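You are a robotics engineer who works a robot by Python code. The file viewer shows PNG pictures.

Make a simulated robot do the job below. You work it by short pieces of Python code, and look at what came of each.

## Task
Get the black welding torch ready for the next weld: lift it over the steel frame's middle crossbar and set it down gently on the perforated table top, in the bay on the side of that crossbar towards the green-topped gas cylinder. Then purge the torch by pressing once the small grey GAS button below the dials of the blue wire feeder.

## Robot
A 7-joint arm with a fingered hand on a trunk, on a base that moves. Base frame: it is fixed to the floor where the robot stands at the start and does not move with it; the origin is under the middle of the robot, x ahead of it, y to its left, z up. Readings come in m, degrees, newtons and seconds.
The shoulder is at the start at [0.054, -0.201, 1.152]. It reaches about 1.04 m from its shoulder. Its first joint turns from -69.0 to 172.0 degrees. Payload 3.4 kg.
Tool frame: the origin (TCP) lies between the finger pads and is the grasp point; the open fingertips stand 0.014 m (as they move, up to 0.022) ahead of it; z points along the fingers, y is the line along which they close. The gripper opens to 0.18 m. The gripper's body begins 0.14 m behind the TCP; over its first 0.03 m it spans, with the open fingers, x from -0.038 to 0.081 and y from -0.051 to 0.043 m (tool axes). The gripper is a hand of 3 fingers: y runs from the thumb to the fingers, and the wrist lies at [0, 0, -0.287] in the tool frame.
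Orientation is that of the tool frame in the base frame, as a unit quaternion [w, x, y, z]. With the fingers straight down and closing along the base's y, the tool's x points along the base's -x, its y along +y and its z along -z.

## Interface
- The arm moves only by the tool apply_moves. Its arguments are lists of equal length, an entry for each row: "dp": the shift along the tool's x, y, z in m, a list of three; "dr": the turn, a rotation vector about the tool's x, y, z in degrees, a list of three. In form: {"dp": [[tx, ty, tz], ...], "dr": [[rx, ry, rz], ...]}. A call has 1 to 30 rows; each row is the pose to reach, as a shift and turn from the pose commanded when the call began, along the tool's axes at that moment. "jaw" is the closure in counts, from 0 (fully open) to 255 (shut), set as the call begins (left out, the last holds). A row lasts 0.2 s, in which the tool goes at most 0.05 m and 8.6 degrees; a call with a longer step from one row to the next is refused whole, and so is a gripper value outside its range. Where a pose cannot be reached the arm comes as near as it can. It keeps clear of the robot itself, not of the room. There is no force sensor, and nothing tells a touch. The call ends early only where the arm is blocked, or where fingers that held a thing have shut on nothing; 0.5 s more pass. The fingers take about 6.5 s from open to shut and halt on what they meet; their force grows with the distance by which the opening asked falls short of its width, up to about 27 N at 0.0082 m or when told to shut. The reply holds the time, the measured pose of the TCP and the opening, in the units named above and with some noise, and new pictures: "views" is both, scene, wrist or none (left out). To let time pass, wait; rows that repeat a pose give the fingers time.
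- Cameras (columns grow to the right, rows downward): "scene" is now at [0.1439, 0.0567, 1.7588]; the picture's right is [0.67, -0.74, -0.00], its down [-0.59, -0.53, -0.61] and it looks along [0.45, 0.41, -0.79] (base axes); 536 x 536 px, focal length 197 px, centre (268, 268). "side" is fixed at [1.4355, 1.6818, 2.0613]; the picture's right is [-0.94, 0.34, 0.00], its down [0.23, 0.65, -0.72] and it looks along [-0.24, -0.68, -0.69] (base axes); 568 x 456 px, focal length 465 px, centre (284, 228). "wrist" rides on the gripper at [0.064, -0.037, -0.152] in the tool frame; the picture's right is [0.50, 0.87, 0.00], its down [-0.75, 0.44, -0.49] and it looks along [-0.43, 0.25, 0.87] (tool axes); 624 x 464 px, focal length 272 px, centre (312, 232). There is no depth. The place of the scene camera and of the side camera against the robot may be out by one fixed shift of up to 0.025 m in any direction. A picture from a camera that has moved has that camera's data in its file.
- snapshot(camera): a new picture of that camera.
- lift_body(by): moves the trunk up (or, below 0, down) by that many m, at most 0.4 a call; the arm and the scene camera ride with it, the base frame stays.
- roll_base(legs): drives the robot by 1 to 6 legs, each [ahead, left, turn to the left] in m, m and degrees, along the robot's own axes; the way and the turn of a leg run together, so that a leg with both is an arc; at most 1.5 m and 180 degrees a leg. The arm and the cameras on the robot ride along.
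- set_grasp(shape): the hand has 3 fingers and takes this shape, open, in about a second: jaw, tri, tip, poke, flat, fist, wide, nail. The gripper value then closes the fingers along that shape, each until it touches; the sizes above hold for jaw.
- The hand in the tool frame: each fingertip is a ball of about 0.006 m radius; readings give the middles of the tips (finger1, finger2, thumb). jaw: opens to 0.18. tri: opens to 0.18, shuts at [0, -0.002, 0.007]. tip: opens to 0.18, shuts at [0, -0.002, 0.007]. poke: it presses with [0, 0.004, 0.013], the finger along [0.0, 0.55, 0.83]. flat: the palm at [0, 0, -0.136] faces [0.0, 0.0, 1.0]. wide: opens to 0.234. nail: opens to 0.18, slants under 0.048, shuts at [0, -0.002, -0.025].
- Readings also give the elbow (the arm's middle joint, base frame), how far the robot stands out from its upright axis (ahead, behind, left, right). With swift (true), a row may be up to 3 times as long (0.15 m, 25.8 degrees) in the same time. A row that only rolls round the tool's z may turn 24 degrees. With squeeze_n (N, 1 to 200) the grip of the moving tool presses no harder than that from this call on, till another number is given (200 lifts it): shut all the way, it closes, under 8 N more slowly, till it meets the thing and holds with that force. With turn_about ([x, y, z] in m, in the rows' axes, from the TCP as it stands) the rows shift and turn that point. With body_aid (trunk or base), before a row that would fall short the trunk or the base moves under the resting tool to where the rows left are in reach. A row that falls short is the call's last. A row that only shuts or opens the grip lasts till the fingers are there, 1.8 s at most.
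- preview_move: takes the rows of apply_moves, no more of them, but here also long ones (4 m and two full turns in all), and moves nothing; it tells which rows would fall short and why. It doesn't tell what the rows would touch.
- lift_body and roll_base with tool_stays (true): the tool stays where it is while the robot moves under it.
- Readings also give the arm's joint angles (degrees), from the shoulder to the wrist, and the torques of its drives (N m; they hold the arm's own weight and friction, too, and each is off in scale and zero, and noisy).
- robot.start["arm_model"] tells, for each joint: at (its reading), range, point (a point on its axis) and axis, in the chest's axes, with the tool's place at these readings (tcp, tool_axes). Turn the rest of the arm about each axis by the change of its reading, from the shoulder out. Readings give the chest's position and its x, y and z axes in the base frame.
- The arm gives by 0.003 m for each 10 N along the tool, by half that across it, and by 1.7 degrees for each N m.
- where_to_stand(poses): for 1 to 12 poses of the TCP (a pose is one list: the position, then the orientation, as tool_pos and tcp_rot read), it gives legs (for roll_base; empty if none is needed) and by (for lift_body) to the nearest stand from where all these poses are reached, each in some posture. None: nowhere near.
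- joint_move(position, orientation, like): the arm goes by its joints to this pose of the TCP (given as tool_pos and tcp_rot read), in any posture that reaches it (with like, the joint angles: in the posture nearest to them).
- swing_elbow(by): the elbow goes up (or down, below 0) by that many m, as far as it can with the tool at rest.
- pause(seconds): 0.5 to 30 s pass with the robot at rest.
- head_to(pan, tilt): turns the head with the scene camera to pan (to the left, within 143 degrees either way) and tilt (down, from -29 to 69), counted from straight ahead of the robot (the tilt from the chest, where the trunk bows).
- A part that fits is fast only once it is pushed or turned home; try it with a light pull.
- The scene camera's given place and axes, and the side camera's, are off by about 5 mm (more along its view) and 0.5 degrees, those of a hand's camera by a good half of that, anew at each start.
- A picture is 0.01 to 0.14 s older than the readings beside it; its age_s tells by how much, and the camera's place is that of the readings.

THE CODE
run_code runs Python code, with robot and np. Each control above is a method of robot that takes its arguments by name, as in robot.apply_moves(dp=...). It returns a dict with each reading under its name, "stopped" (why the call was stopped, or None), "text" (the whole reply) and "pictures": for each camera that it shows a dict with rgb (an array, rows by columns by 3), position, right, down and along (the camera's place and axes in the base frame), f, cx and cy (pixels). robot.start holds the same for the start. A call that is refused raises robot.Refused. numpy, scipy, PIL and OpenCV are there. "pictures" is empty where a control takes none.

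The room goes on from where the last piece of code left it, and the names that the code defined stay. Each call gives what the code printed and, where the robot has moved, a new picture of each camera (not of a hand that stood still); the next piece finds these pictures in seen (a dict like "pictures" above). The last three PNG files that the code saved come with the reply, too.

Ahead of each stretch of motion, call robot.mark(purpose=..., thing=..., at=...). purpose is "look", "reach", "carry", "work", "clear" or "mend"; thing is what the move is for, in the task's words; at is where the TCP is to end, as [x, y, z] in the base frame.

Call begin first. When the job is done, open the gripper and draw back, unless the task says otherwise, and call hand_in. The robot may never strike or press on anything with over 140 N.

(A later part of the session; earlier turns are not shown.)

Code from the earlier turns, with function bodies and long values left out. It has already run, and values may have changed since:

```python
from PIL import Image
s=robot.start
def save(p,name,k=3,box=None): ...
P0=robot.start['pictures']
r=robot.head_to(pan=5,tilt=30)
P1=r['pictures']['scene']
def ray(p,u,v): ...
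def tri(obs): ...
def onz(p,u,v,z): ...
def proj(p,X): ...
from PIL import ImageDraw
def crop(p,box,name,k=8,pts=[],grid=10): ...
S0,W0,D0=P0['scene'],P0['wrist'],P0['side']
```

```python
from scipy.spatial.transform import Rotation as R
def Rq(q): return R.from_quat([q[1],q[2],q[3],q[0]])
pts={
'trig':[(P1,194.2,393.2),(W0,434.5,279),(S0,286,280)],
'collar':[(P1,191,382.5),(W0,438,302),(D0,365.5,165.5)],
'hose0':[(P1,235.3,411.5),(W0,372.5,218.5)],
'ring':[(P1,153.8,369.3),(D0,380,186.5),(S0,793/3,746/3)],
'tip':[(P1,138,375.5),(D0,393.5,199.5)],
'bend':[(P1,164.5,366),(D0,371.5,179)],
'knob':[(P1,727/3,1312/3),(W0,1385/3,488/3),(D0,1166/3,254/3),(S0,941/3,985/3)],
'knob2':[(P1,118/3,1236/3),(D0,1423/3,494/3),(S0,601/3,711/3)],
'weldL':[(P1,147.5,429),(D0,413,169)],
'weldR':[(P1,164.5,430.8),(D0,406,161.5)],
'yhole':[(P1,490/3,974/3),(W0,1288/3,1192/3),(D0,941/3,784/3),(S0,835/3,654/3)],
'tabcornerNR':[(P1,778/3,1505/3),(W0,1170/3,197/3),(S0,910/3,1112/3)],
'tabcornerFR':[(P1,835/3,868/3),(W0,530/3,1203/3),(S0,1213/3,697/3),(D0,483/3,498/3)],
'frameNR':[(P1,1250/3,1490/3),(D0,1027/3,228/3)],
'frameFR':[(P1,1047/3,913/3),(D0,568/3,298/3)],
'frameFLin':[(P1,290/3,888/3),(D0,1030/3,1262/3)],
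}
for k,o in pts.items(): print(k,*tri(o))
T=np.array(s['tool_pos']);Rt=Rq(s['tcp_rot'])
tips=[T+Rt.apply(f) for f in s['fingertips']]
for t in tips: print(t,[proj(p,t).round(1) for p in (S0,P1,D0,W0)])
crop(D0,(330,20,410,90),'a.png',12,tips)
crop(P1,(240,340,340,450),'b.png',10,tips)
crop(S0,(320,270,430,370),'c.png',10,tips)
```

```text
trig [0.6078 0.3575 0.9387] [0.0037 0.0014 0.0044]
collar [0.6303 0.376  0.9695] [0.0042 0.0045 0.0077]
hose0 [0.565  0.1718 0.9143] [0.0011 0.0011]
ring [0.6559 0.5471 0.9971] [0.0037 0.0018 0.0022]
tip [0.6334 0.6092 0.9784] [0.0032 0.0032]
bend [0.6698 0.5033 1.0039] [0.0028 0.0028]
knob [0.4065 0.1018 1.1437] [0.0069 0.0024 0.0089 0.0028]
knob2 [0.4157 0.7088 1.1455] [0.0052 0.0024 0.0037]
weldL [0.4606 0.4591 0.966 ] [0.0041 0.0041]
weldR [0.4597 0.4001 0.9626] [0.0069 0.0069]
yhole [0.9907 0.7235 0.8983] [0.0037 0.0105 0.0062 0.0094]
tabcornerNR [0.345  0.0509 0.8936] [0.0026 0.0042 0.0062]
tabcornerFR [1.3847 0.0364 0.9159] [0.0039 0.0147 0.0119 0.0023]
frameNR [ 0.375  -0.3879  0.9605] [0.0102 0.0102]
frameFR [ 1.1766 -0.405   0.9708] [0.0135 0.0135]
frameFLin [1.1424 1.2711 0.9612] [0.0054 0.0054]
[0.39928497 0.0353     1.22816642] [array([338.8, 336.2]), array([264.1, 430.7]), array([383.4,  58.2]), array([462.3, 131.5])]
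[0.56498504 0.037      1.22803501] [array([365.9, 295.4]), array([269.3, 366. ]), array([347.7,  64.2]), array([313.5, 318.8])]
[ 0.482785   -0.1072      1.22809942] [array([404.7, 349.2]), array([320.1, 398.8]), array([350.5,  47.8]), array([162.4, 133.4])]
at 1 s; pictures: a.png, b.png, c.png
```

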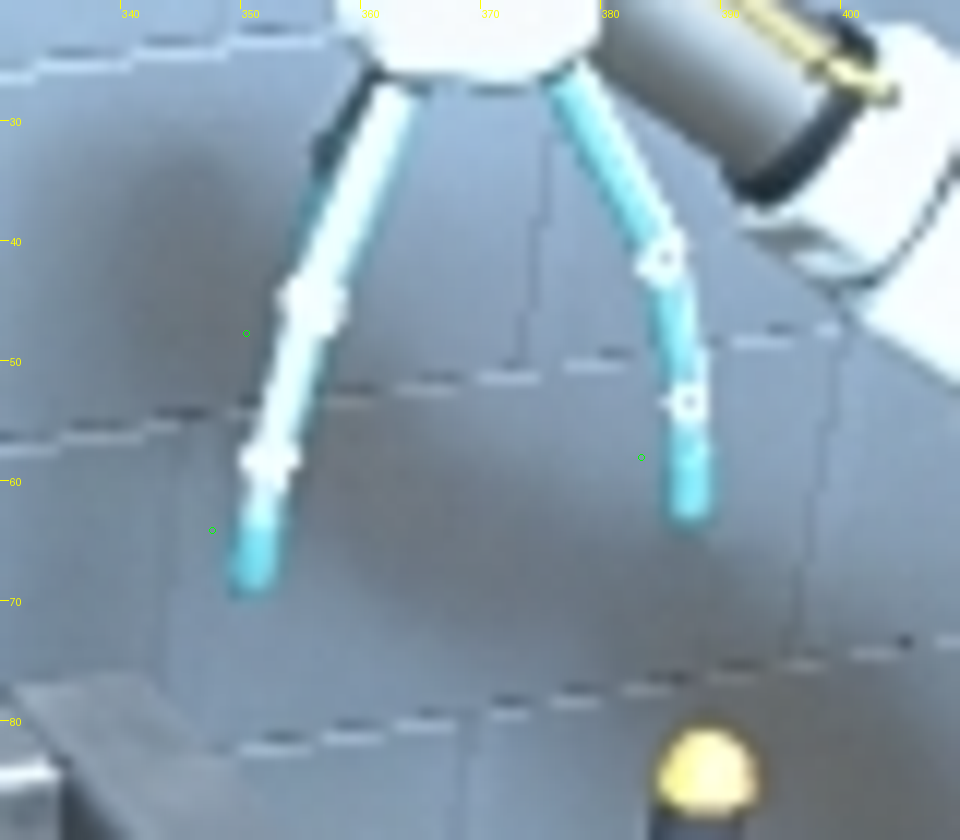

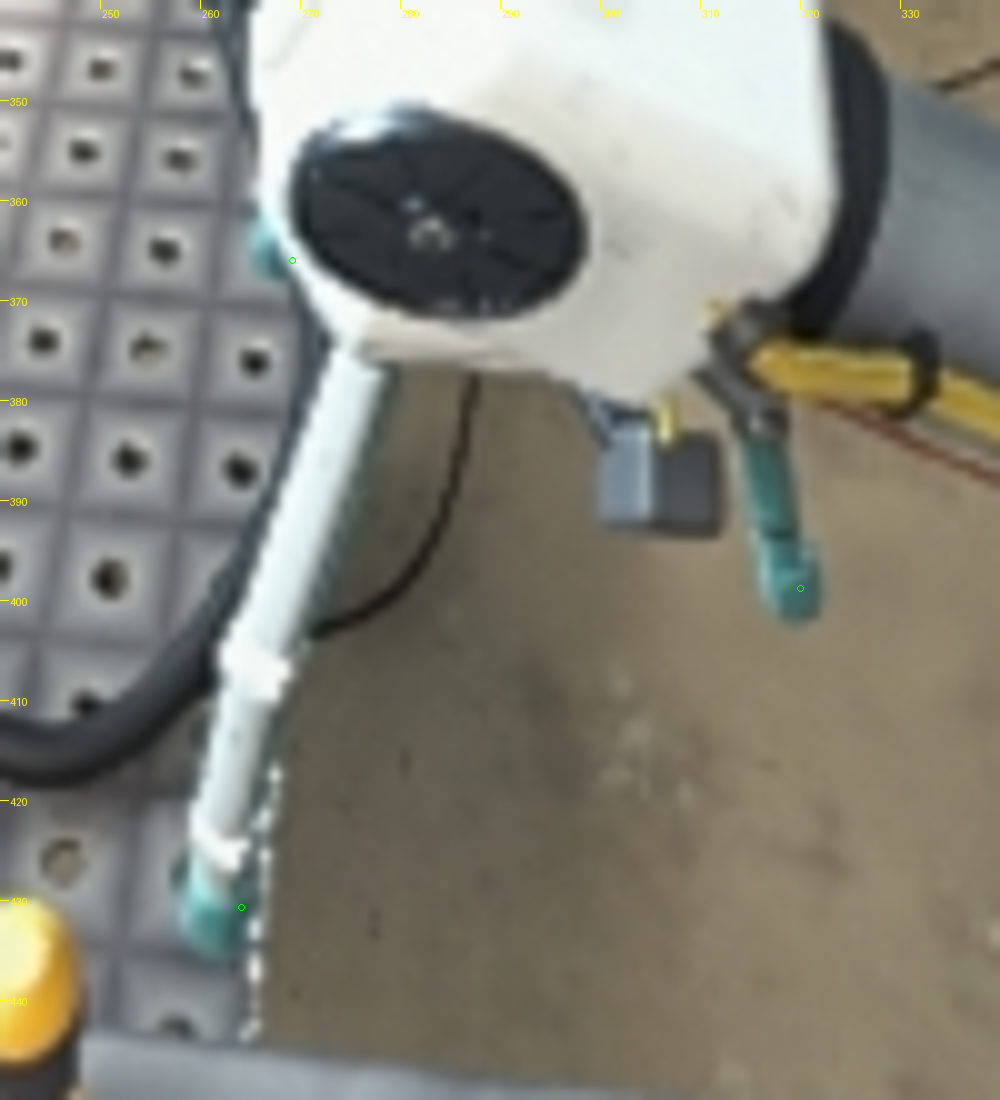

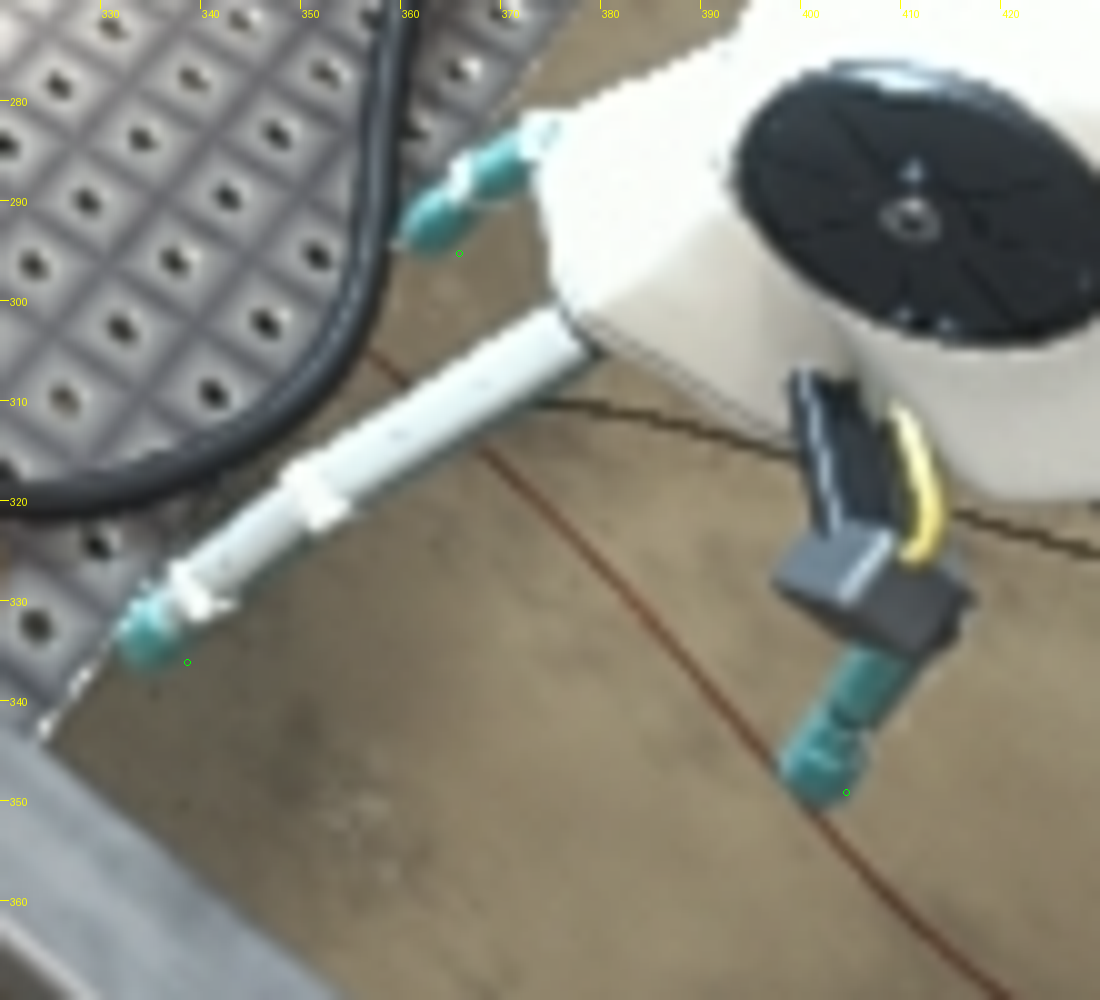

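```python
import cv2
def rect(p,z,x0,x1,y0,y1,res=0.001,name=None,grid=0.1):
    xs=np.arange(x1,x0,-res);ys=np.arange(y1,y0,-res)
    X,Y=np.meshgrid(xs,ys,indexing='ij')
    d=np.stack([X,Y,np.full_like(X,z)],-1)-p['position']
    zz=d@p['along']
    u=p['cx']+p['f']*(d@p['right'])/zz-0.5;v=p['cy']+p['f']*(d@p['down'])/zz-0.5
    u[zz<0.01]=-10
    o=cv2.remap(p['rgb'],u.astype('f4'),v.astype('f4'),cv2.INTER_CUBIC)
    if name:
        im=Image.fromarray(o);dr=ImageDraw.Draw(im)
        for x in np.arange(np.ceil(x0/grid)*grid,x1,grid):
            dr.line([(0,(x1-x)/res),(im.width,(x1-x)/res)],fill=(255,255,0));dr.text((2,(x1-x)/res),'x%.2f'%x,fill='red')
        for y in np.arange(np.ceil(y0/grid)*grid,y1,grid):
            dr.line([((y1-y)/res,0),((y1-y)/res,im.height)],fill=(255,255,0));dr.text(((y1-y)/res+2,2),'y%.2f'%y,fill='red')
        im.save(name)
    return o
for p,n in((W0,'a'),(S0,'b'),(D0,'c')): rect(p,0.9,0.25,1.5,-0.1,1.0,name=n+'.png')
```

```text
at 1 s; pictures: a.png, b.png, c.png
```

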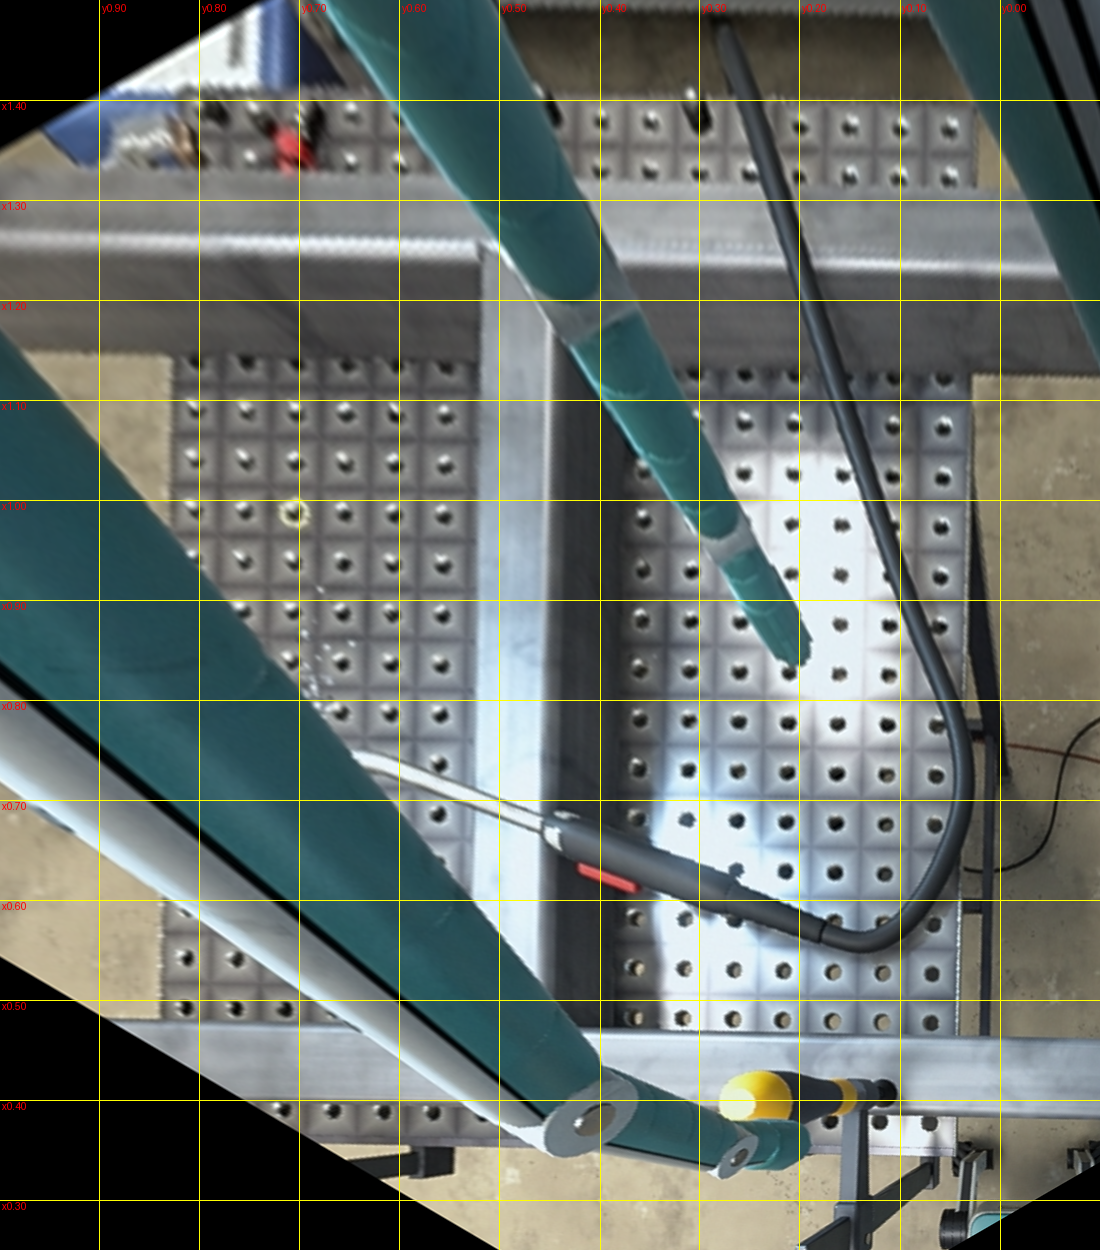

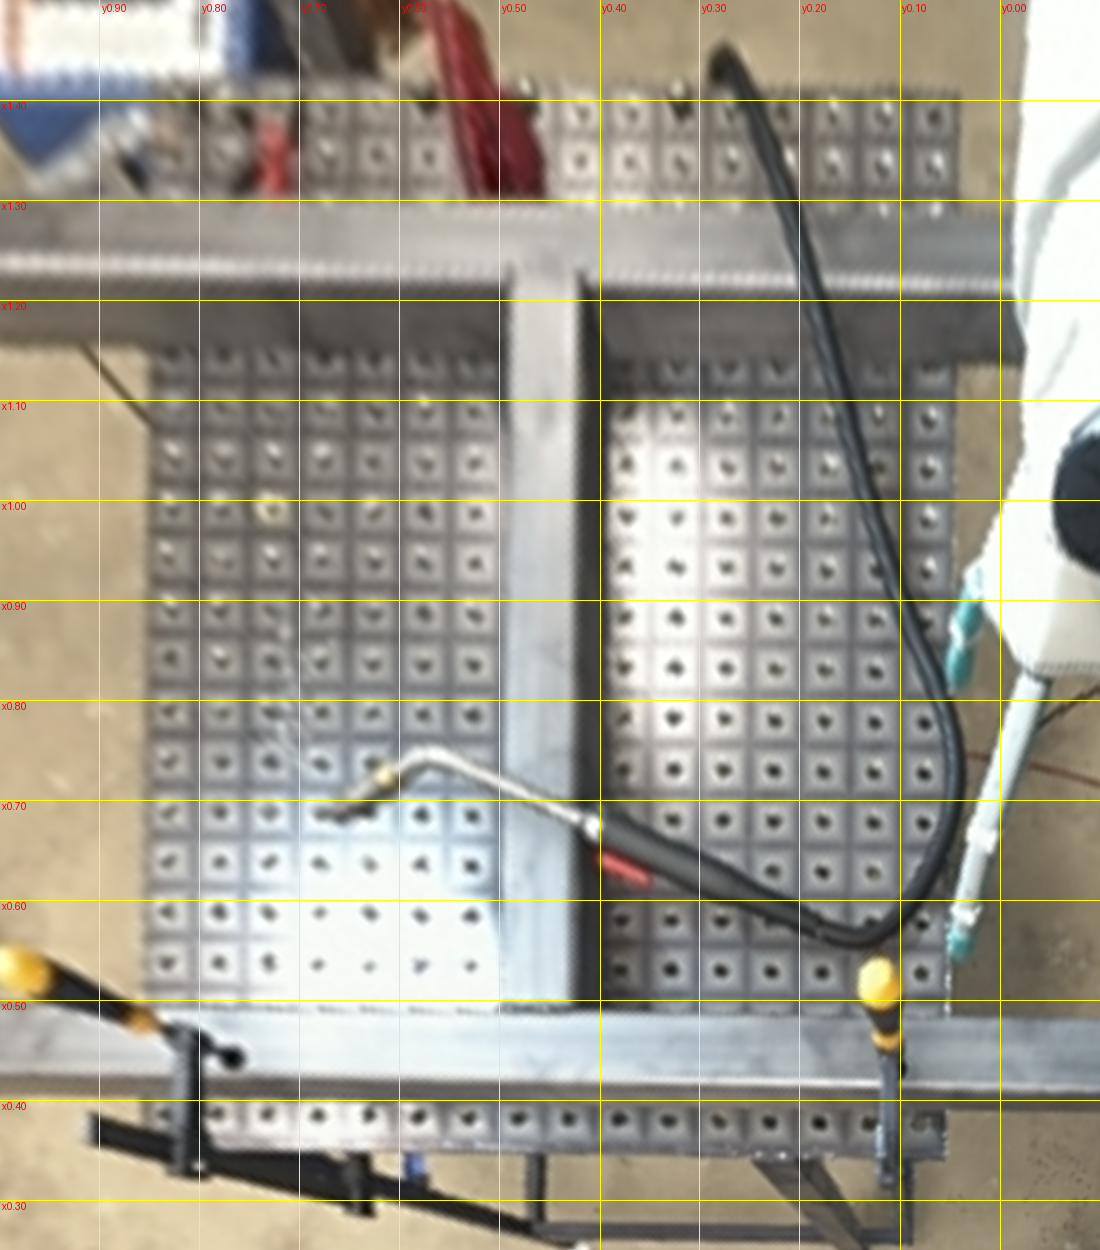

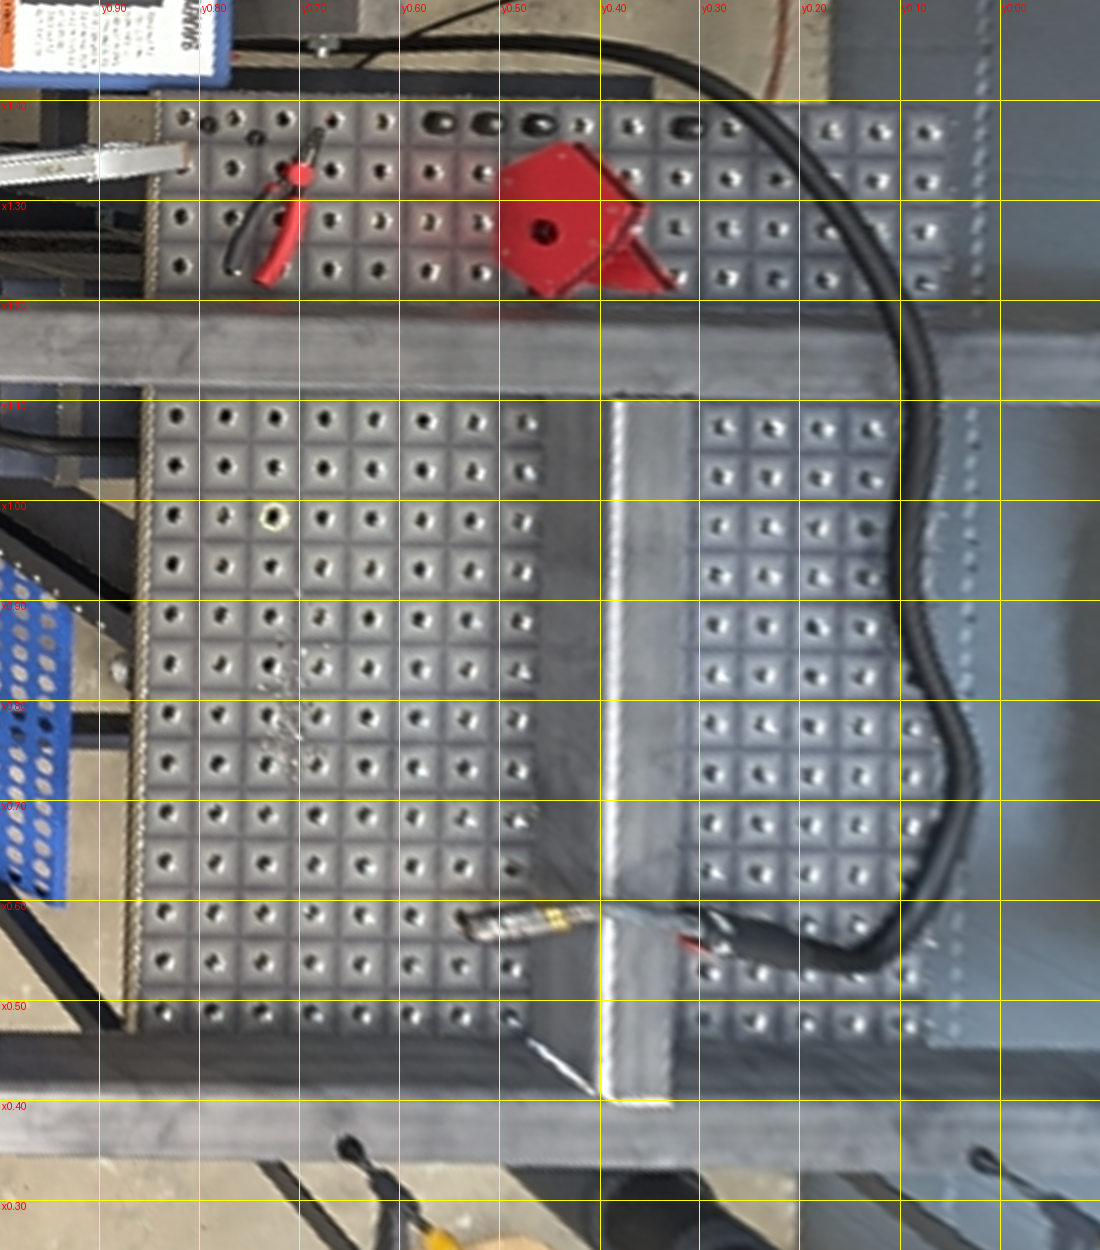

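```python
from scipy.optimize import least_squares
from scipy import ndimage as ni
# tile corners (crossings of the dark seams), found in rectified views
def corners(p,org,yaw,cells):
    x0,x1,y0,y1=0.25,1.5,-0.1,1.0
    g=rect(p,0.9,x0,x1,y0,y1).astype(float).mean(-1)
    g=np.log(g+10)
    out=[]
    c,sn=np.cos(yaw),np.sin(yaw)
    for i,j in cells:
        x=org[0]+0.05*(c*i-sn*j);y=org[1]+0.05*(sn*i+c*j)
        r0=int(round((x1-x)*1000));c0=int(round((y1-y)*1000))
        best=[]
        for it in range(2):
            pr=ni.gaussian_filter1d(g[r0-20:r0+21,c0-14:c0+15].mean(1),2.5,order=2)[12:29]
            pc=ni.gaussian_filter1d(g[r0-14:r0+15,c0-20:c0+21].mean(0),2.5,order=2)[12:29]
            r0+=pr.argmax()-8;c0+=pc.argmax()-8
        X=[x1-r0/1000,y1-c0/1000,0.9]
        out.append((i,j,*proj(p,X)))
    return out
h=0.5
cW=corners(W0,(0.377,0.070),np.radians(-0.8),[(i+h,j+h) for i in (6,7,8) for j in (1,2,3,4)]+[(i+h,j+h) for i in (2,) for j in (0,1,2,3,4)]+[(i+h,j+h) for i in range(11,15) for j in range(10,15)]+[(i+h,0.5) for i in (13,14,19)])
cS=corners(S0,(0.376,0.080),np.radians(-0.8),[(i+h,j+h) for i in range(7,14) for j in (3,4)]+[(i+h,j+h) for i in range(6,10) for j in (1,2)]+[(i+h,j+h) for i in range(8,14) for j in range(9,15)])
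cD=corners(D0,(0.375,0.092),np.radians(-1.0),[(i+h,j+h) for i in range(5,14) for j in (2,3)]+[(i+h,j+h) for i in (2,5,6,8,10,12,13) for j in range(9,15)]+[(i+h,j+h) for i in (17,18,19) for j in (10,11)])
cP=corners(P1,(0.376,0.080),np.radians(-0.8),[(i+h,j+h) for i in range(7,12) for j in (3,4)]+[(i+h,j+h) for i in range(6,10) for j in (1,2)]+[(i+h,j+h) for i in range(8,13) for j in range(9,15)])
def adj(p,dt,dr):
    M=np.array([p['right'],p['down'],p['along']]).T
    U,_,Vt=np.linalg.svd(M);M=U@Vt
    M2=M@R.from_rotvec(dr).as_matrix()
    q=dict(p);q['position']=np.array(p['position'])+dt;q['right'],q['down'],q['along']=M2.T
    return q
tipobs={'S':[(0,334.8,333.3),(1,362.7,292.7),(2,401.8,346.6)],'P':[(0,261.3,432.2),(2,319,399)],'D':[(0,387.4,62),(1,351,68)]}
def cams(v):
    return dict(W=adj(W0,v[4:7],v[7:10]),S=adj(S0,v[10:13],v[13:16]),P=adj(P1,v[10:13]+v[22:25],v[13:16]),D=adj(D0,v[16:19],v[19:22]))
def G(v,i,j):
    c,sn=np.cos(v[3]),np.sin(v[3]);return np.array([v[0]+0.05*(c*i-sn*j),v[1]+0.05*(sn*i+c*j),v[2]])
def f(v):
    C=cams(v);r=[]
    for k,cs in (('W',cW),('S',cS),('P',cP),('D',cD)):
        for i,j,u,w in cs: r+=list((proj(C[k],G(v,i,j))-[u,w])/0.4)
    for k,o in tipobs.items():
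        for n,u,w in o: r+=list((proj(C[k],tips[n])-[u,w])/0.7)
    r+=list(v[4:7]/0.002)+list(v[7:10]/0.004)+list(v[10:13]/0.015)+list(v[13:16]/0.008)+list(v[16:19]/0.015)+list(v[19:22]/0.008)+list(v[22:25]/0.003)
    return np.array(r)
v=np.zeros(25);v[:4]=[0.377,0.07,0.9,-0.014]
sol=least_squares(f,v,loss='soft_l1');V=sol.x
np.set_printoptions(precision=4,suppress=True,linewidth=150)
print(V,np.degrees(V[3]),np.median(np.abs(f(V))),np.abs(f(V)).max());print(f(V)[-35:])
C=cams(V);mp={id(W0):C['W'],id(S0):C['S'],id(P1):C['P'],id(D0):C['D']}
Q={}
for k,o in pts.items():
    X,e=tri([(mp[id(p)],u,w) for p,u,w in o]);Q[k]=X;print(k,X,e)
```

```text
[ 0.3773  0.0692  0.8978 -0.0195  0.0003 -0.0017  0.0012  0.001  -0.0009 -0.0017  0.0065 -0.0085 -0.0037 -0.0049  0.001   0.0047  0.0106 -0.0061
 -0.0012  0.0057 -0.0007 -0.0034  0.0007  0.0026 -0.0022] -1.1188469692615173 0.162867981382675 2.7321478545864863
[ 0.4043  1.0395 -0.1481  0.5762 -1.2328  0.1568  0.7688 -1.0995 -0.4036 -0.4749 -0.4097 -0.7811  0.6997 -0.8917  0.1548 -0.8283  0.6105  0.2425
 -0.2234 -0.4274  0.4365 -0.5634 -0.2439 -0.6164  0.131   0.5924  0.7068 -0.4089 -0.0814  0.7184 -0.0849 -0.4254  0.2228  0.8505 -0.7494]
trig [0.6    0.3403 0.9551] [0.0009 0.0005 0.0014]
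collar [0.6312 0.3644 0.9752] [0.0029 0.0033 0.0015]
hose0 [0.5612 0.1643 0.9253] [0.0003 0.0003]
ring [0.6577 0.5315 0.9988] [0.0015 0.0036 0.0028]
tip [0.6366 0.5947 0.9817] [0.0012 0.0012]
bend [0.673  0.4891 1.0071] [0.0025 0.0025]
knob [0.4086 0.0913 1.1521] [0.0021 0.0015 0.0007 0.0021]
knob2 [0.4191 0.6913 1.1485] [0.0021 0.0008 0.0015]
weldL [0.4646 0.4453 0.9723] [0.0007 0.0007]
weldR [0.4638 0.3867 0.9692] [0.0017 0.0017]
yhole [0.9908 0.7099 0.8981] [0.001  0.0028 0.0021 0.0041]
tabcornerNR [0.3451 0.0443 0.9031] [0.0006 0.0016 0.0017]
tabcornerFR [1.3885 0.0265 0.9121] [0.006  0.0065 0.0057 0.0125]
frameNR [ 0.3814 -0.3924  0.9699] [0.001 0.001]
frameFR [ 1.1829 -0.417   0.9682] [0.0014 0.0014]
frameFLin [1.1469 1.2581 0.9578] [0.0034 0.0034]
at 1 s; pictures: none, as the robot has not moved
```

```python
def cw(x,y): return (330+x/8,180+y/8)
def cp(x,y): return (125+x/10,345+y/10)
def cd(x,y): return (320+x/12,120+y/12)
lo=[('W',*cw(339,308.5)),('W',*cw(537,560)),('W',*cw(698,762)),('W',*cw(886,992)),('W',*cw(1105,1283)),
    ('P',*cp(1103,665)),('P',*cp(920,545)),('P',*cp(780,460)),('P',*cp(625,357)),('P',*cp(460,245)),
    ('D',*cd(552,555)),('D',*cd(605,680)),('D',*cd(500,430))]
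def fl(v):
    A=np.array([v[0],0.1643,v[1]]);B=np.array([v[2],0.48,v[3]]);r=[]
    for k,u,w in lo:
        a=proj(C[k],A);b=proj(C[k],B);n=(b-a)/np.linalg.norm(b-a)
        r.append(n[0]*(w-a[1])-n[1]*(u-a[0]))
    r+=list(proj(C['W'],A)-cw(339,308.5))+list(proj(C['P'],A)-cp(1103,665))
    return r
so=least_squares(fl,[0.561,0.925,0.67,1.0]);print(so.x,np.round(so.fun,2))
A=np.array([so.x[0],0.1643,so.x[1]]);B=np.array([so.x[2],0.48,so.x[3]]);ax=(B-A)/np.linalg.norm(B-A)
lat=np.cross([0,0,1],ax);lat/=np.linalg.norm(lat);up=np.cross(ax,lat)
print('A',A,'ax',ax,'heading',np.degrees(np.arctan2(ax[1],ax[0])),'pitch',np.degrees(np.arcsin(ax[2])))
Mt=np.array([ax,lat,up]).T
for k in ('trig','collar','bend','ring','tip'): print(k,(Q[k]-A)@Mt)
def along(k,u,w):
    o,d=ray(C[k],u,w);t=np.linalg.lstsq(np.array([ax,-d]).T,o-A,rcond=None)[0];return round(t[0],4)
print('boot/handle',along('W',*cw(537,560)),'trig rear',along('W',*cw(785,720)),along('P',*cp(742,510)),'trig front',along('W',*cw(890,862)),along('P',*cp(642,450)),'collar',along('W',*cw(880,985)),along('P',*cp(640,365)))
for a,b in ((cw(785,720),cp(742,510)),(cw(890,862),cp(642,450))):
    X,e=tri([(C['W'],*a),(C['P'],*b)]);print((X-A)@Mt,e)
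mod=[A+ax*t for t in np.arange(0,0.34,0.02)]+[Q['tip'],Q['ring'],Q['trig']]
crop(C['P'],(125,345,285,440),'a.png',8,mod)
crop(C['W'],(330,180,490,360),'b.png',6,mod)
crop(C['D'],(320,120,430,220),'c.png',10,mod)
```

```text
[0.5613 0.9246 0.6703 0.9996] [-0.    0.08 -0.05 -0.65  0.43  0.11  0.19 -0.32 -0.14  0.25  0.07 -0.08  0.14  0.    0.01  0.04  0.16]
A [0.5613 0.1643 0.9246] ax [0.3185 0.9222 0.2191] heading 70.94511699257195 pitch 12.65391742836833
trig [ 0.1813  0.0209 -0.0095]
collar [ 0.2179 -0.0007  0.0029]
bend [0.3532 0.0005 0.0052]
ring [ 0.3856  0.0288 -0.0106]
tip [ 0.4334  0.0693 -0.0388]
boot/handle 0.0806 trig rear 0.1521 0.1558 trig front 0.2003 0.2045 collar 0.2285 0.2254
[ 0.1552  0.0217 -0.0059] [0.001 0.001]
[ 0.2055  0.0212 -0.0097] [0.0002 0.0002]
at 1 s; pictures: a.png, b.png, c.png
```

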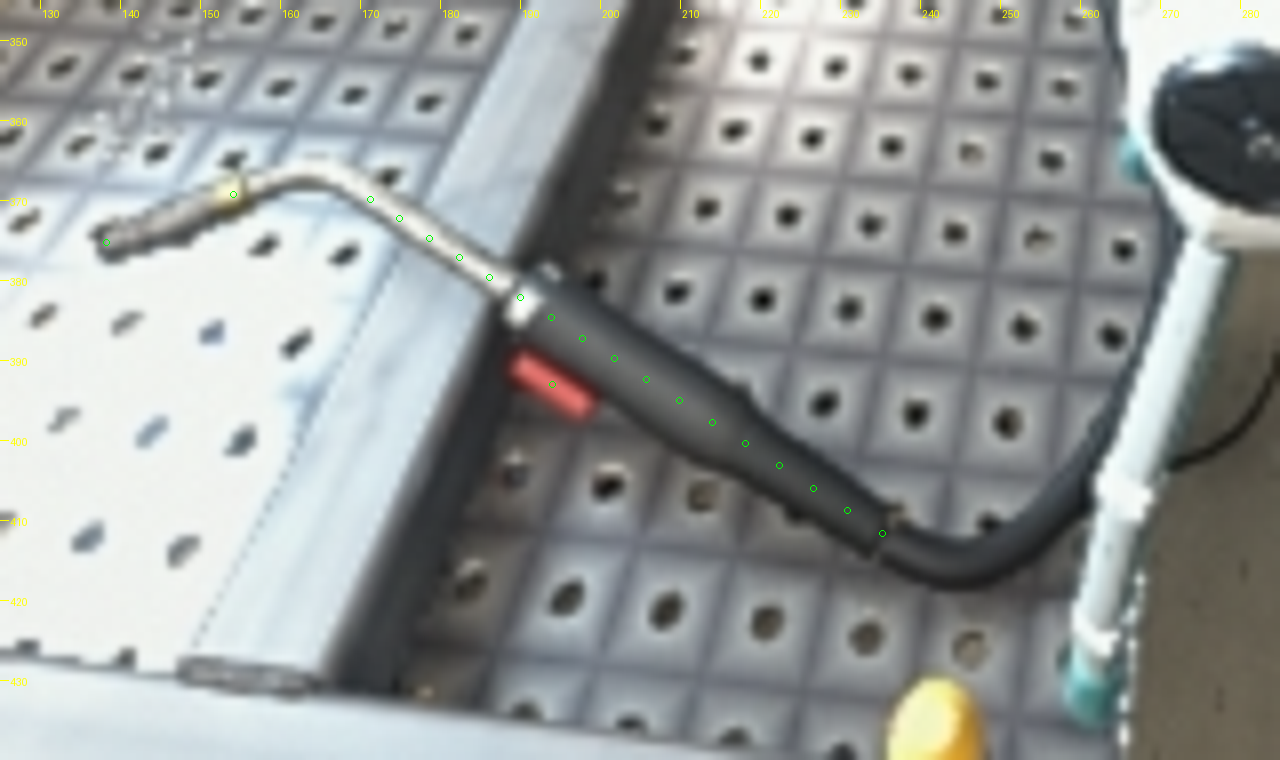

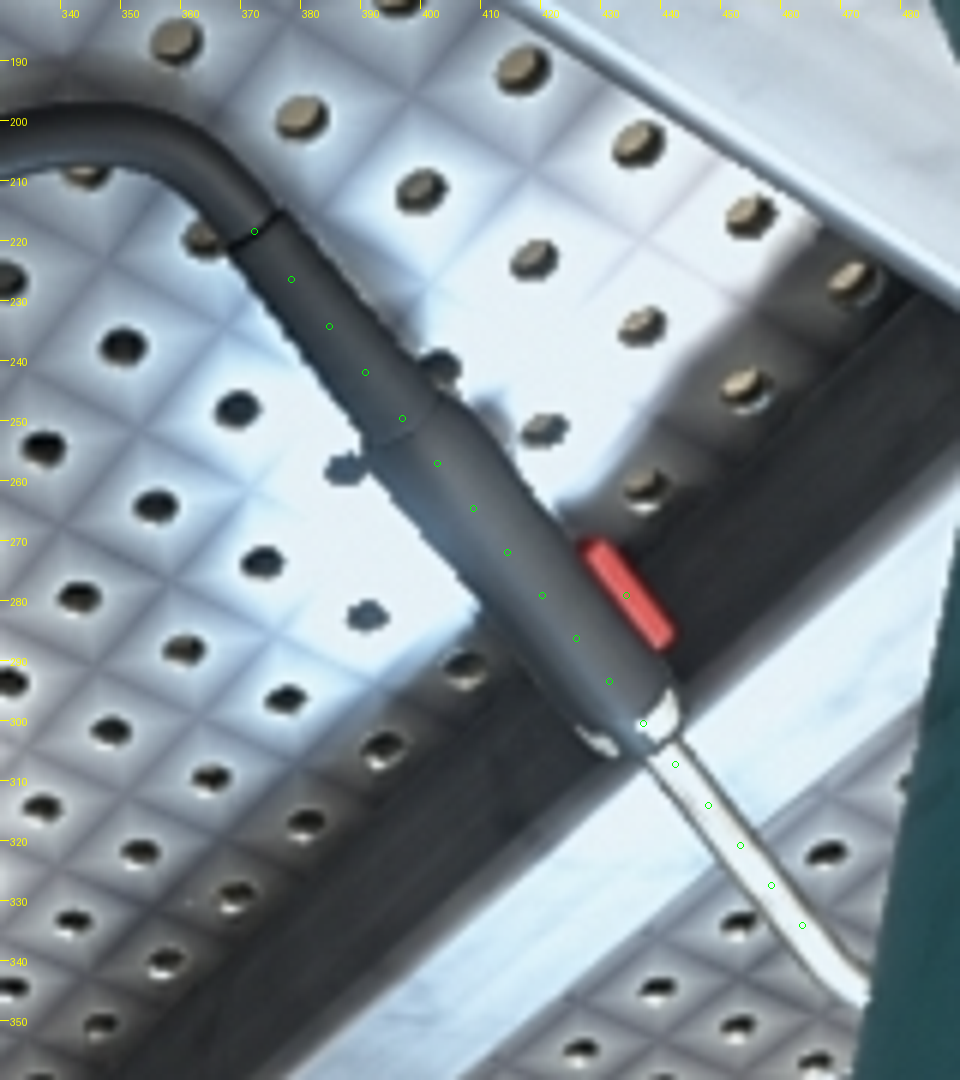

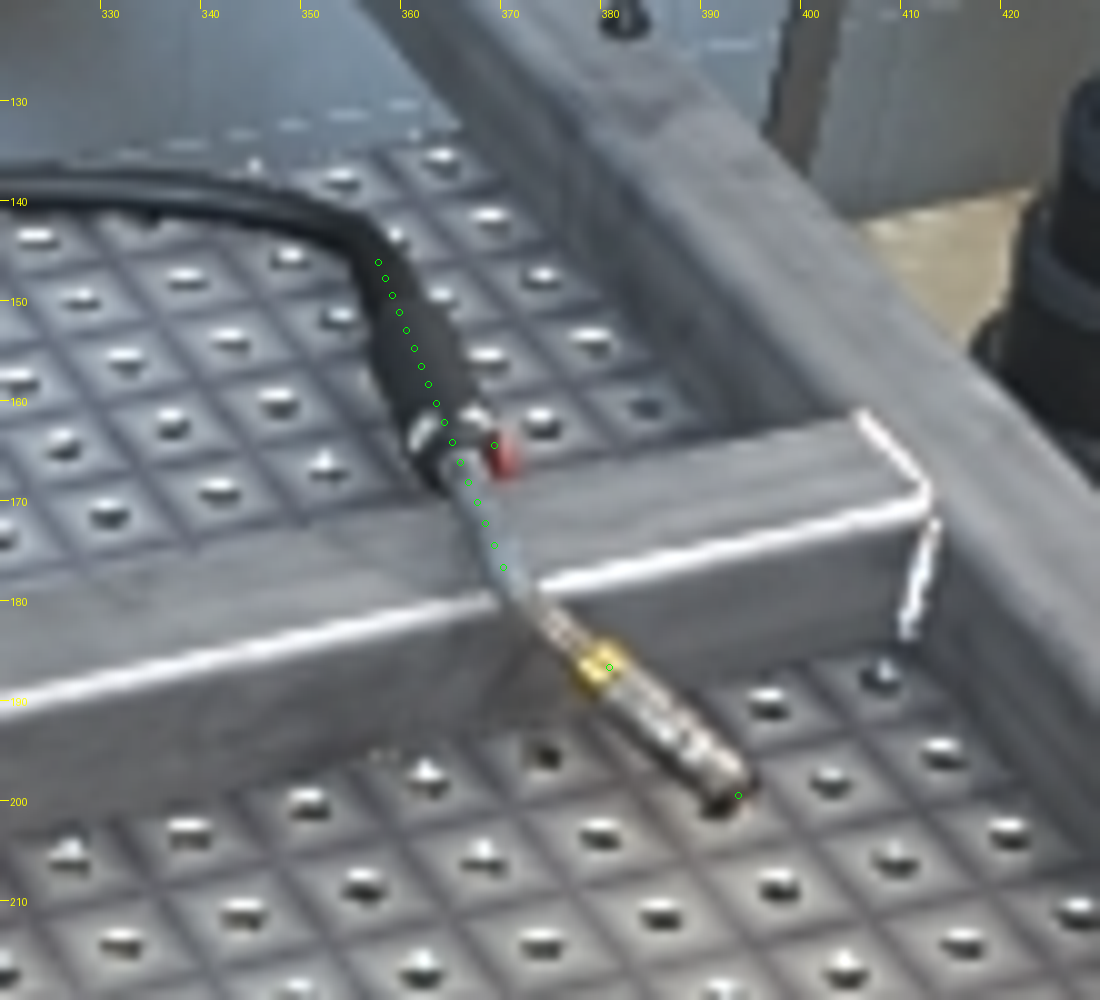

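```python
def q_of(Rm):
    x,y,z,w=Rm.as_quat();return [float(w),float(x),float(y),float(z)]
roll=np.radians(22)
n_up=up*np.cos(roll)+lat*np.sin(roll)
tz=-n_up;tx=ax;ty=np.cross(tz,tx)
Rg=R.from_matrix(np.array([tx,ty,tz]).T)
Gc=A+0.135*ax
off=np.array([0,-0.008,0.006])   # handle axis in the tool frame
Tg=Gc-Rg.apply(off)
def place(Ax,Ay,hd,z=0.898+0.018,pitch=0):
    h=np.radians(hd);p=np.radians(pitch);x=np.array([np.cos(h)*np.cos(p),np.sin(h)*np.cos(p),np.sin(p)]);y=np.array([np.sin(h),-np.cos(h),0]);zz=np.cross(x,y)
    Rp=R.from_matrix(np.array([x,y,zz]).T)
    return np.array([Ax,Ay,z])+0.135*x-Rp.apply(off),Rp
Tp,Rp=place(0.63,0.2,5)
print(Tg,q_of(Rg),Tp,q_of(Rp))
print(robot.where_to_stand(poses=[list(map(float,Tg))+q_of(Rg),list(map(float,Tp))+q_of(Rp)]))
print('casters',onz(C['W'],1150/3,200/3,0.04),onz(C['W'],940/3,60/3,0.04),onz(C['S'],795/3,1175/3,0.05),onz(C['S'],905/3,1285/3,0.05))
print('legs',onz(C['S'],808/3,1128/3,0),onz(C['S'],671/3,982/3,0),onz(C['D'],1285/3,1105/3,0))
print('bar',tri([(C['S'],850/3,1145/3),(C['P'],745/3,1606/3)]), tri([(C['S'],668/3,962/3),(C['P'],372/3,1528/3),(C['D'],1300/3,1045/3)]))
print('clampbar top',tri([(C['W'],1555/3,150/3),(C['D'],1221/3,274/3)]),tri([(C['S'],557/3,770/3),(C['D'],1484/3,511/3)]))
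print('frameNL',tri([(C['S'],443/3,630/3),(C['S'],443/3,630/3+.01)])[0]*0,onz(C['S'],443/3,630/3,0.968),onz(C['S'],716/3,500/3,0.968))
print('feeder top corners',tri([(C['D'],627/3,1148/3),(C['P'],471/3,848/3),(C['S'],851/3,538/3)]),tri([(C['D'],461/3,1193/3),(C['P'],500/3,819/3),(C['S'],886/3,517/3)]))
crop(D0,(140,370,230,450),'a.png',14)
```

```text
[0.6086 0.2853 0.9626] [0.09167048118075038, 0.806764231013071, 0.5490566831112795, 0.19815336779579995] [0.7652 0.2038 0.922 ] [0.0, 0.9990482215818577, 0.04361938736533599, 0.0]
{'stopped': None, 'text': 'legs: [[0.15, 0.075, 0.0], [0.0, 0.0, 15.0]]\nby: 0.0', 'legs': [[0.15, 0.075, 0.0], [0.0, 0.0, 15.0]], 'by': 0.0, 'pictures': {}}
casters [0.2275 0.1884 0.04  ] [ 0.2401 -0.1476  0.04  ] [0.2394 0.1722 0.05  ] [ 0.2489 -0.1521  0.05  ]
legs [0.3425 0.2212 0.    ] [0.3591 0.7923 0.    ] [0.3804 0.8027 0.    ]
bar (array([0.3264, 0.0985, 0.4534]), array([0.0019, 0.0019])) (array([0.3785, 0.7873, 0.1537]), array([0.0099, 0.0105, 0.0027]))
clampbar top (array([0.3115, 0.0919, 1.1057]), array([0.0004, 0.0004])) (array([0.3223, 0.6924, 1.102 ]), array([0.002, 0.002]))
frameNL [0. 0. 0.] [0.4242 1.3471 0.968 ] [1.2077 1.325  0.968 ]
feeder top corners (array([1.4244, 1.0152, 0.8855]), array([0.0002, 0.0046, 0.0045])) (array([1.5718, 1.0098, 0.8889]), array([0.0001, 0.0019, 0.0019]))
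at 1 s; pictures: scene, wrist, side, a.png
```

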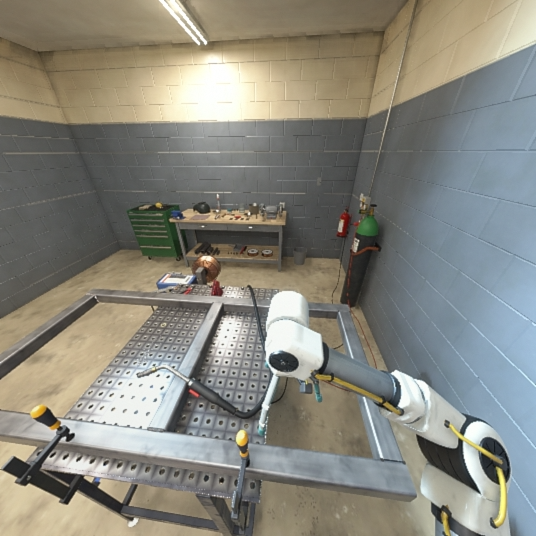

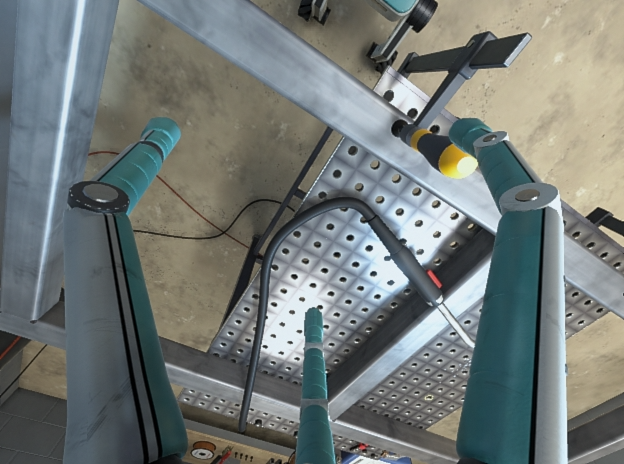

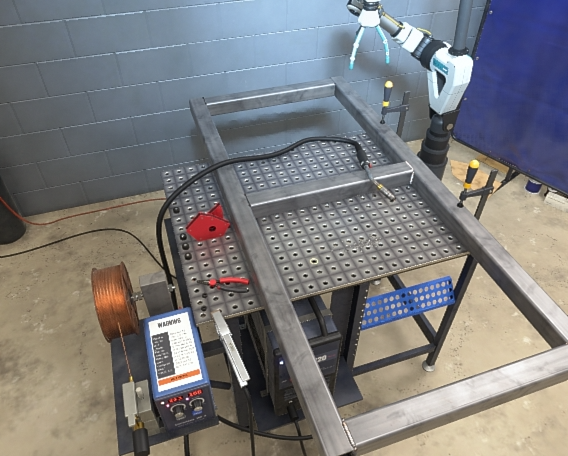

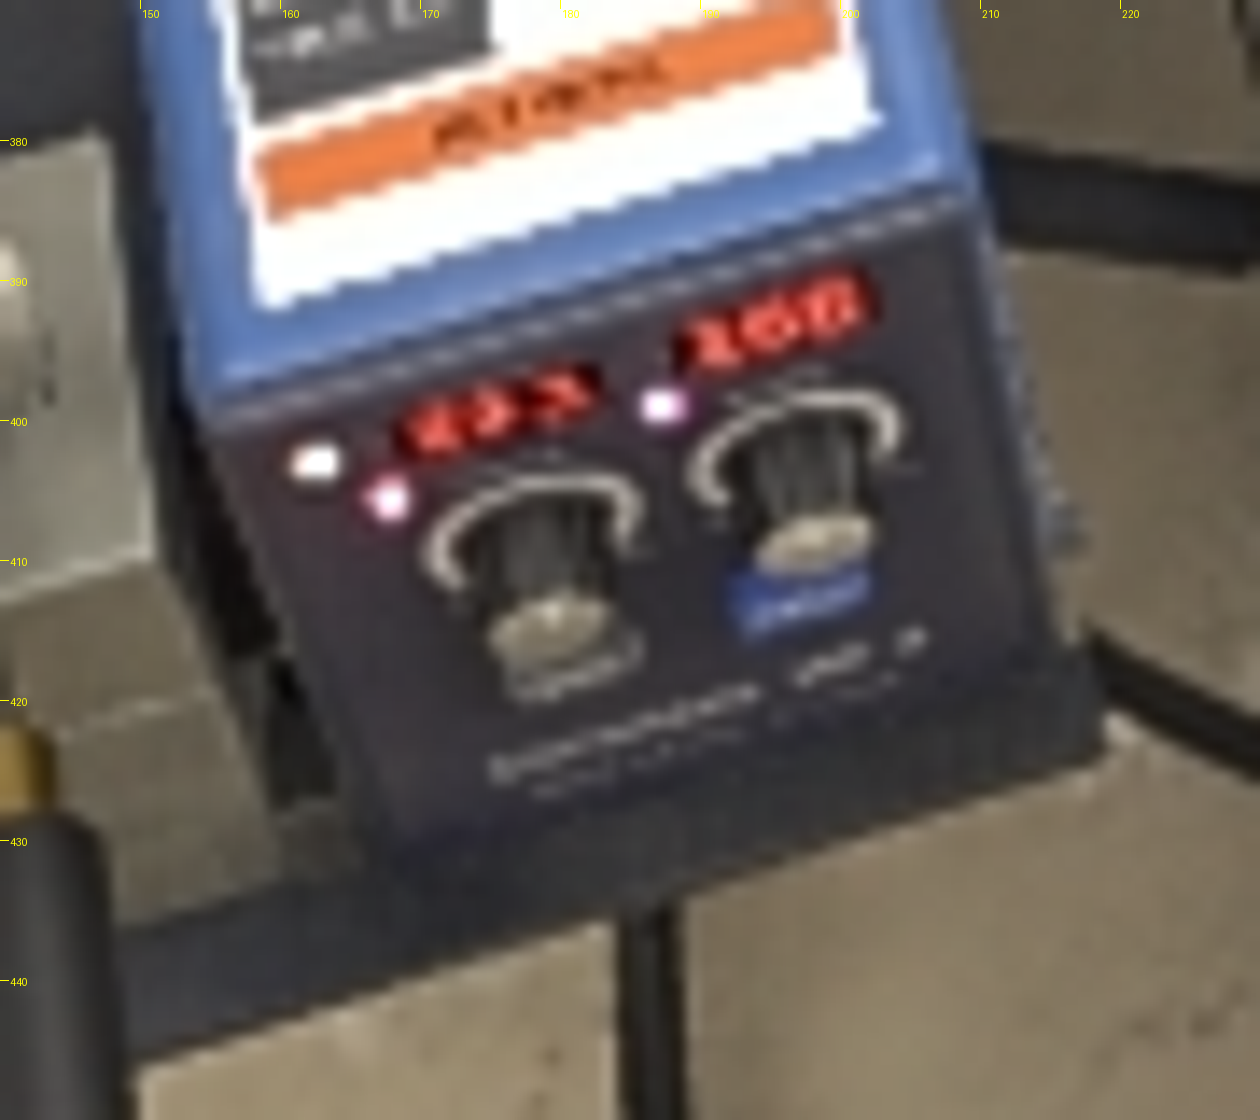

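```python
am=s['arm_model'];q0=np.array(am['at']);lim=np.array(am['range'])
PT=np.array(am['point']);AX=np.array(am['axis']);AX/=np.linalg.norm(AX,axis=1)[:,None]
def fk(q,cpos,cax):
    Rm=np.eye(3);t=np.zeros(3);P=[];Aa=[]
    for i in range(7):
        P.append(Rm@PT[i]+t);Aa.append(Rm@AX[i])
        Ri=R.from_rotvec(AX[i]*np.radians(q[i]-q0[i])).as_matrix()
        t=t+Rm@(PT[i]-Ri@PT[i]);Rm=Rm@Ri
    Cx=np.array(cax).T
    return cpos+Cx@(Rm@np.array(am['tcp'])+t),R.from_matrix(Cx@Rm@np.array(am['tool_axes']).T),np.array(P)@Cx.T+cpos,np.array(Aa)@Cx.T
def ik(q,T,Rr,cpos,cax,n=30):
    q=np.array(q,float)
    for _ in range(n):
        p,Rc,P,Aa=fk(q,cpos,cax)
        e=np.r_[T-p,0.3*(Rr*Rc.inv()).as_rotvec()]
        if np.linalg.norm(e)<1e-4:break
        J=np.vstack([np.cross(Aa,p-P).T,0.3*Aa.T])
        q=np.clip(q+np.degrees(J.T@np.linalg.solve(J@J.T+1e-4*np.eye(6),e)),lim[:,0],lim[:,1])
    return q,np.linalg.norm(e),P
from scipy.spatial.transform import Slerp
def lin(T0,R0,T1,R1,n):
    sl=Slerp([0,1],R.concatenate([R0,R1]))
    return [(T0+(T1-T0)*t,sl(t)) for t in np.arange(1,n+1)/n]
def rows(T0,R0,path):
    return dict(dp=[R0.inv().apply(T-T0).round(5).tolist() for T,_ in path],dr=[np.degrees((R0.inv()*Rr).as_rotvec()).round(3).tolist() for _,Rr in path])
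def segd(a,b,p):
    t=np.clip((p-a)@(b-a)/((b-a)@(b-a)),0,1);return np.linalg.norm(a+t*(b-a)-p)
T0=np.array(s['tool_pos']);R0=Rq(s['tcp_rot'])
print(fk(s['joint angles'],np.array(s['chest position']),s['chest axes'])[0])
Tpre=Tg-0.10*tz
print(robot.preview_move(**rows(T0,R0,[(Tpre,Rg),(Tg,Rg)]))['text'])
for bx,by,hd,lf in((0.03,0.55,0,0),(0.03,0.62,0,0),(0.03,0.45,0,0.2),(0,0.6,20,0)):
    Rz=R.from_euler('z',hd,degrees=True);b=np.array([bx,by,lf])
    cpos=Rz.apply(s['chest position'])+b;cax=Rz.apply(s['chest axes'])
    q=np.array(s['joint angles']);cur=(Rz.apply(T0)+b,Rz*R0)
    print('stand',bx,by,hd,lf)
    for nm,tg in(('pre',(Tpre,Rg)),('g',(Tg,Rg)),('lift',(Tg+[0,0,0.05],Rg)),('over',(Tp+[0,0,0.07],Rp)),('place',(Tp,Rp))):
        for T_,R_ in lin(*cur,*tg,12): q,e,P=ik(q,T_,R_,cpos,cax)
        cur=tg
        print('  ',nm,q.round(0),round(e,4),'elbow',P[3].round(3),'knob',round(min(segd(P[1],P[3],Q['knob']),segd(P[3],P[5],Q['knob'])),3))
```

```text
[ 0.4784 -0.0095  1.2358]
every row is in reach
fingertips at the last pose, as now bent (base frame): [[0.678, 0.345, 0.992], [0.625, 0.192, 0.955], [0.529, 0.323, 0.921]]
stand 0.03 0.55 0 0
   pre [120.  73. -89. 135.  91. -86.  84.] 0.0 elbow [ 0.215 -0.009  1.209] knob 0.138
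   g [110.  70. -96. 133.  77. -77.  86.] 0.0 elbow [ 0.238 -0.003  1.185] knob 0.079
   lift [115.  69. -93. 131.  84. -81.  84.] 0.0 elbow [0.242 0.    1.202] knob 0.103
   over [110.  36. -96.  60.  99. -98. 109.] 0.0 elbow [0.404 0.149 1.228] knob 0.095
   place [105.  38. -97.  64.  97. -91. 111.] 0.0 elbow [0.403 0.138 1.197] knob 0.065
stand 0.03 0.62 0 0
   pre [118.  80. -87. 131.  92. -87.  73.] 0.0 elbow [0.172 0.045 1.189] knob 0.153
   g [109.  78. -95. 129.  80. -76.  74.] 0.0 elbow [0.193 0.049 1.173] knob 0.105
   lift [114.  76. -91. 127.  86. -81.  73.] 0.0 elbow [0.2   0.052 1.186] knob 0.121
   over [110.  37. -95.  52.  96. -99.  99.] 0.0 elbow [0.401 0.212 1.222] knob 0.14
   place [104.  40. -96.  56.  96. -92. 101.] 0.0 elbow [0.397 0.198 1.191] knob 0.114
stand 0.03 0.45 0 0.2
   pre [  96.   62. -103.  141.   55.  -74.  107.] 0.0 elbow [ 0.294 -0.075  1.343] knob 0.178
   g [  87.   56. -108.  129.   44.  -66.  107.] 0.0 elbow [ 0.321 -0.051  1.303] knob 0.111
   lift [  92.   57. -105.  132.   51.  -70.  105.] 0.0 elbow [ 0.319 -0.056  1.327] knob 0.148
   over [ 93.  32. -95.  69.  90. -82. 122.] 0.0 elbow [0.425 0.071 1.327] knob 0.176
   place [ 87.  30. -97.  65.  88. -77. 121.] 0.0 elbow [0.427 0.083 1.293] knob 0.141
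stand 0 0.6 20 0
   pre [124. 103. -85. 136.  91. -98.  73.] 0.0 elbow [0.202 0.053 1.128] knob 0.126
   g [116. 103. -97. 134.  78. -83.  73.] 0.0 elbow [0.202 0.053 1.129] knob 0.096
   lift [120. 100. -92. 132.  84. -90.  73.] 0.0 elbow [0.217 0.056 1.135] knob 0.102
   over [ 114.   65.  -96.   66.   93. -102.  105.] 0.0 elbow [0.405 0.176 1.205] knob 0.1
   place [108.  67. -98.  69.  93. -94. 106.] 0.0 elbow [0.4   0.166 1.182] knob 0.081
at 1 s; pictures: scene, wrist, side
```

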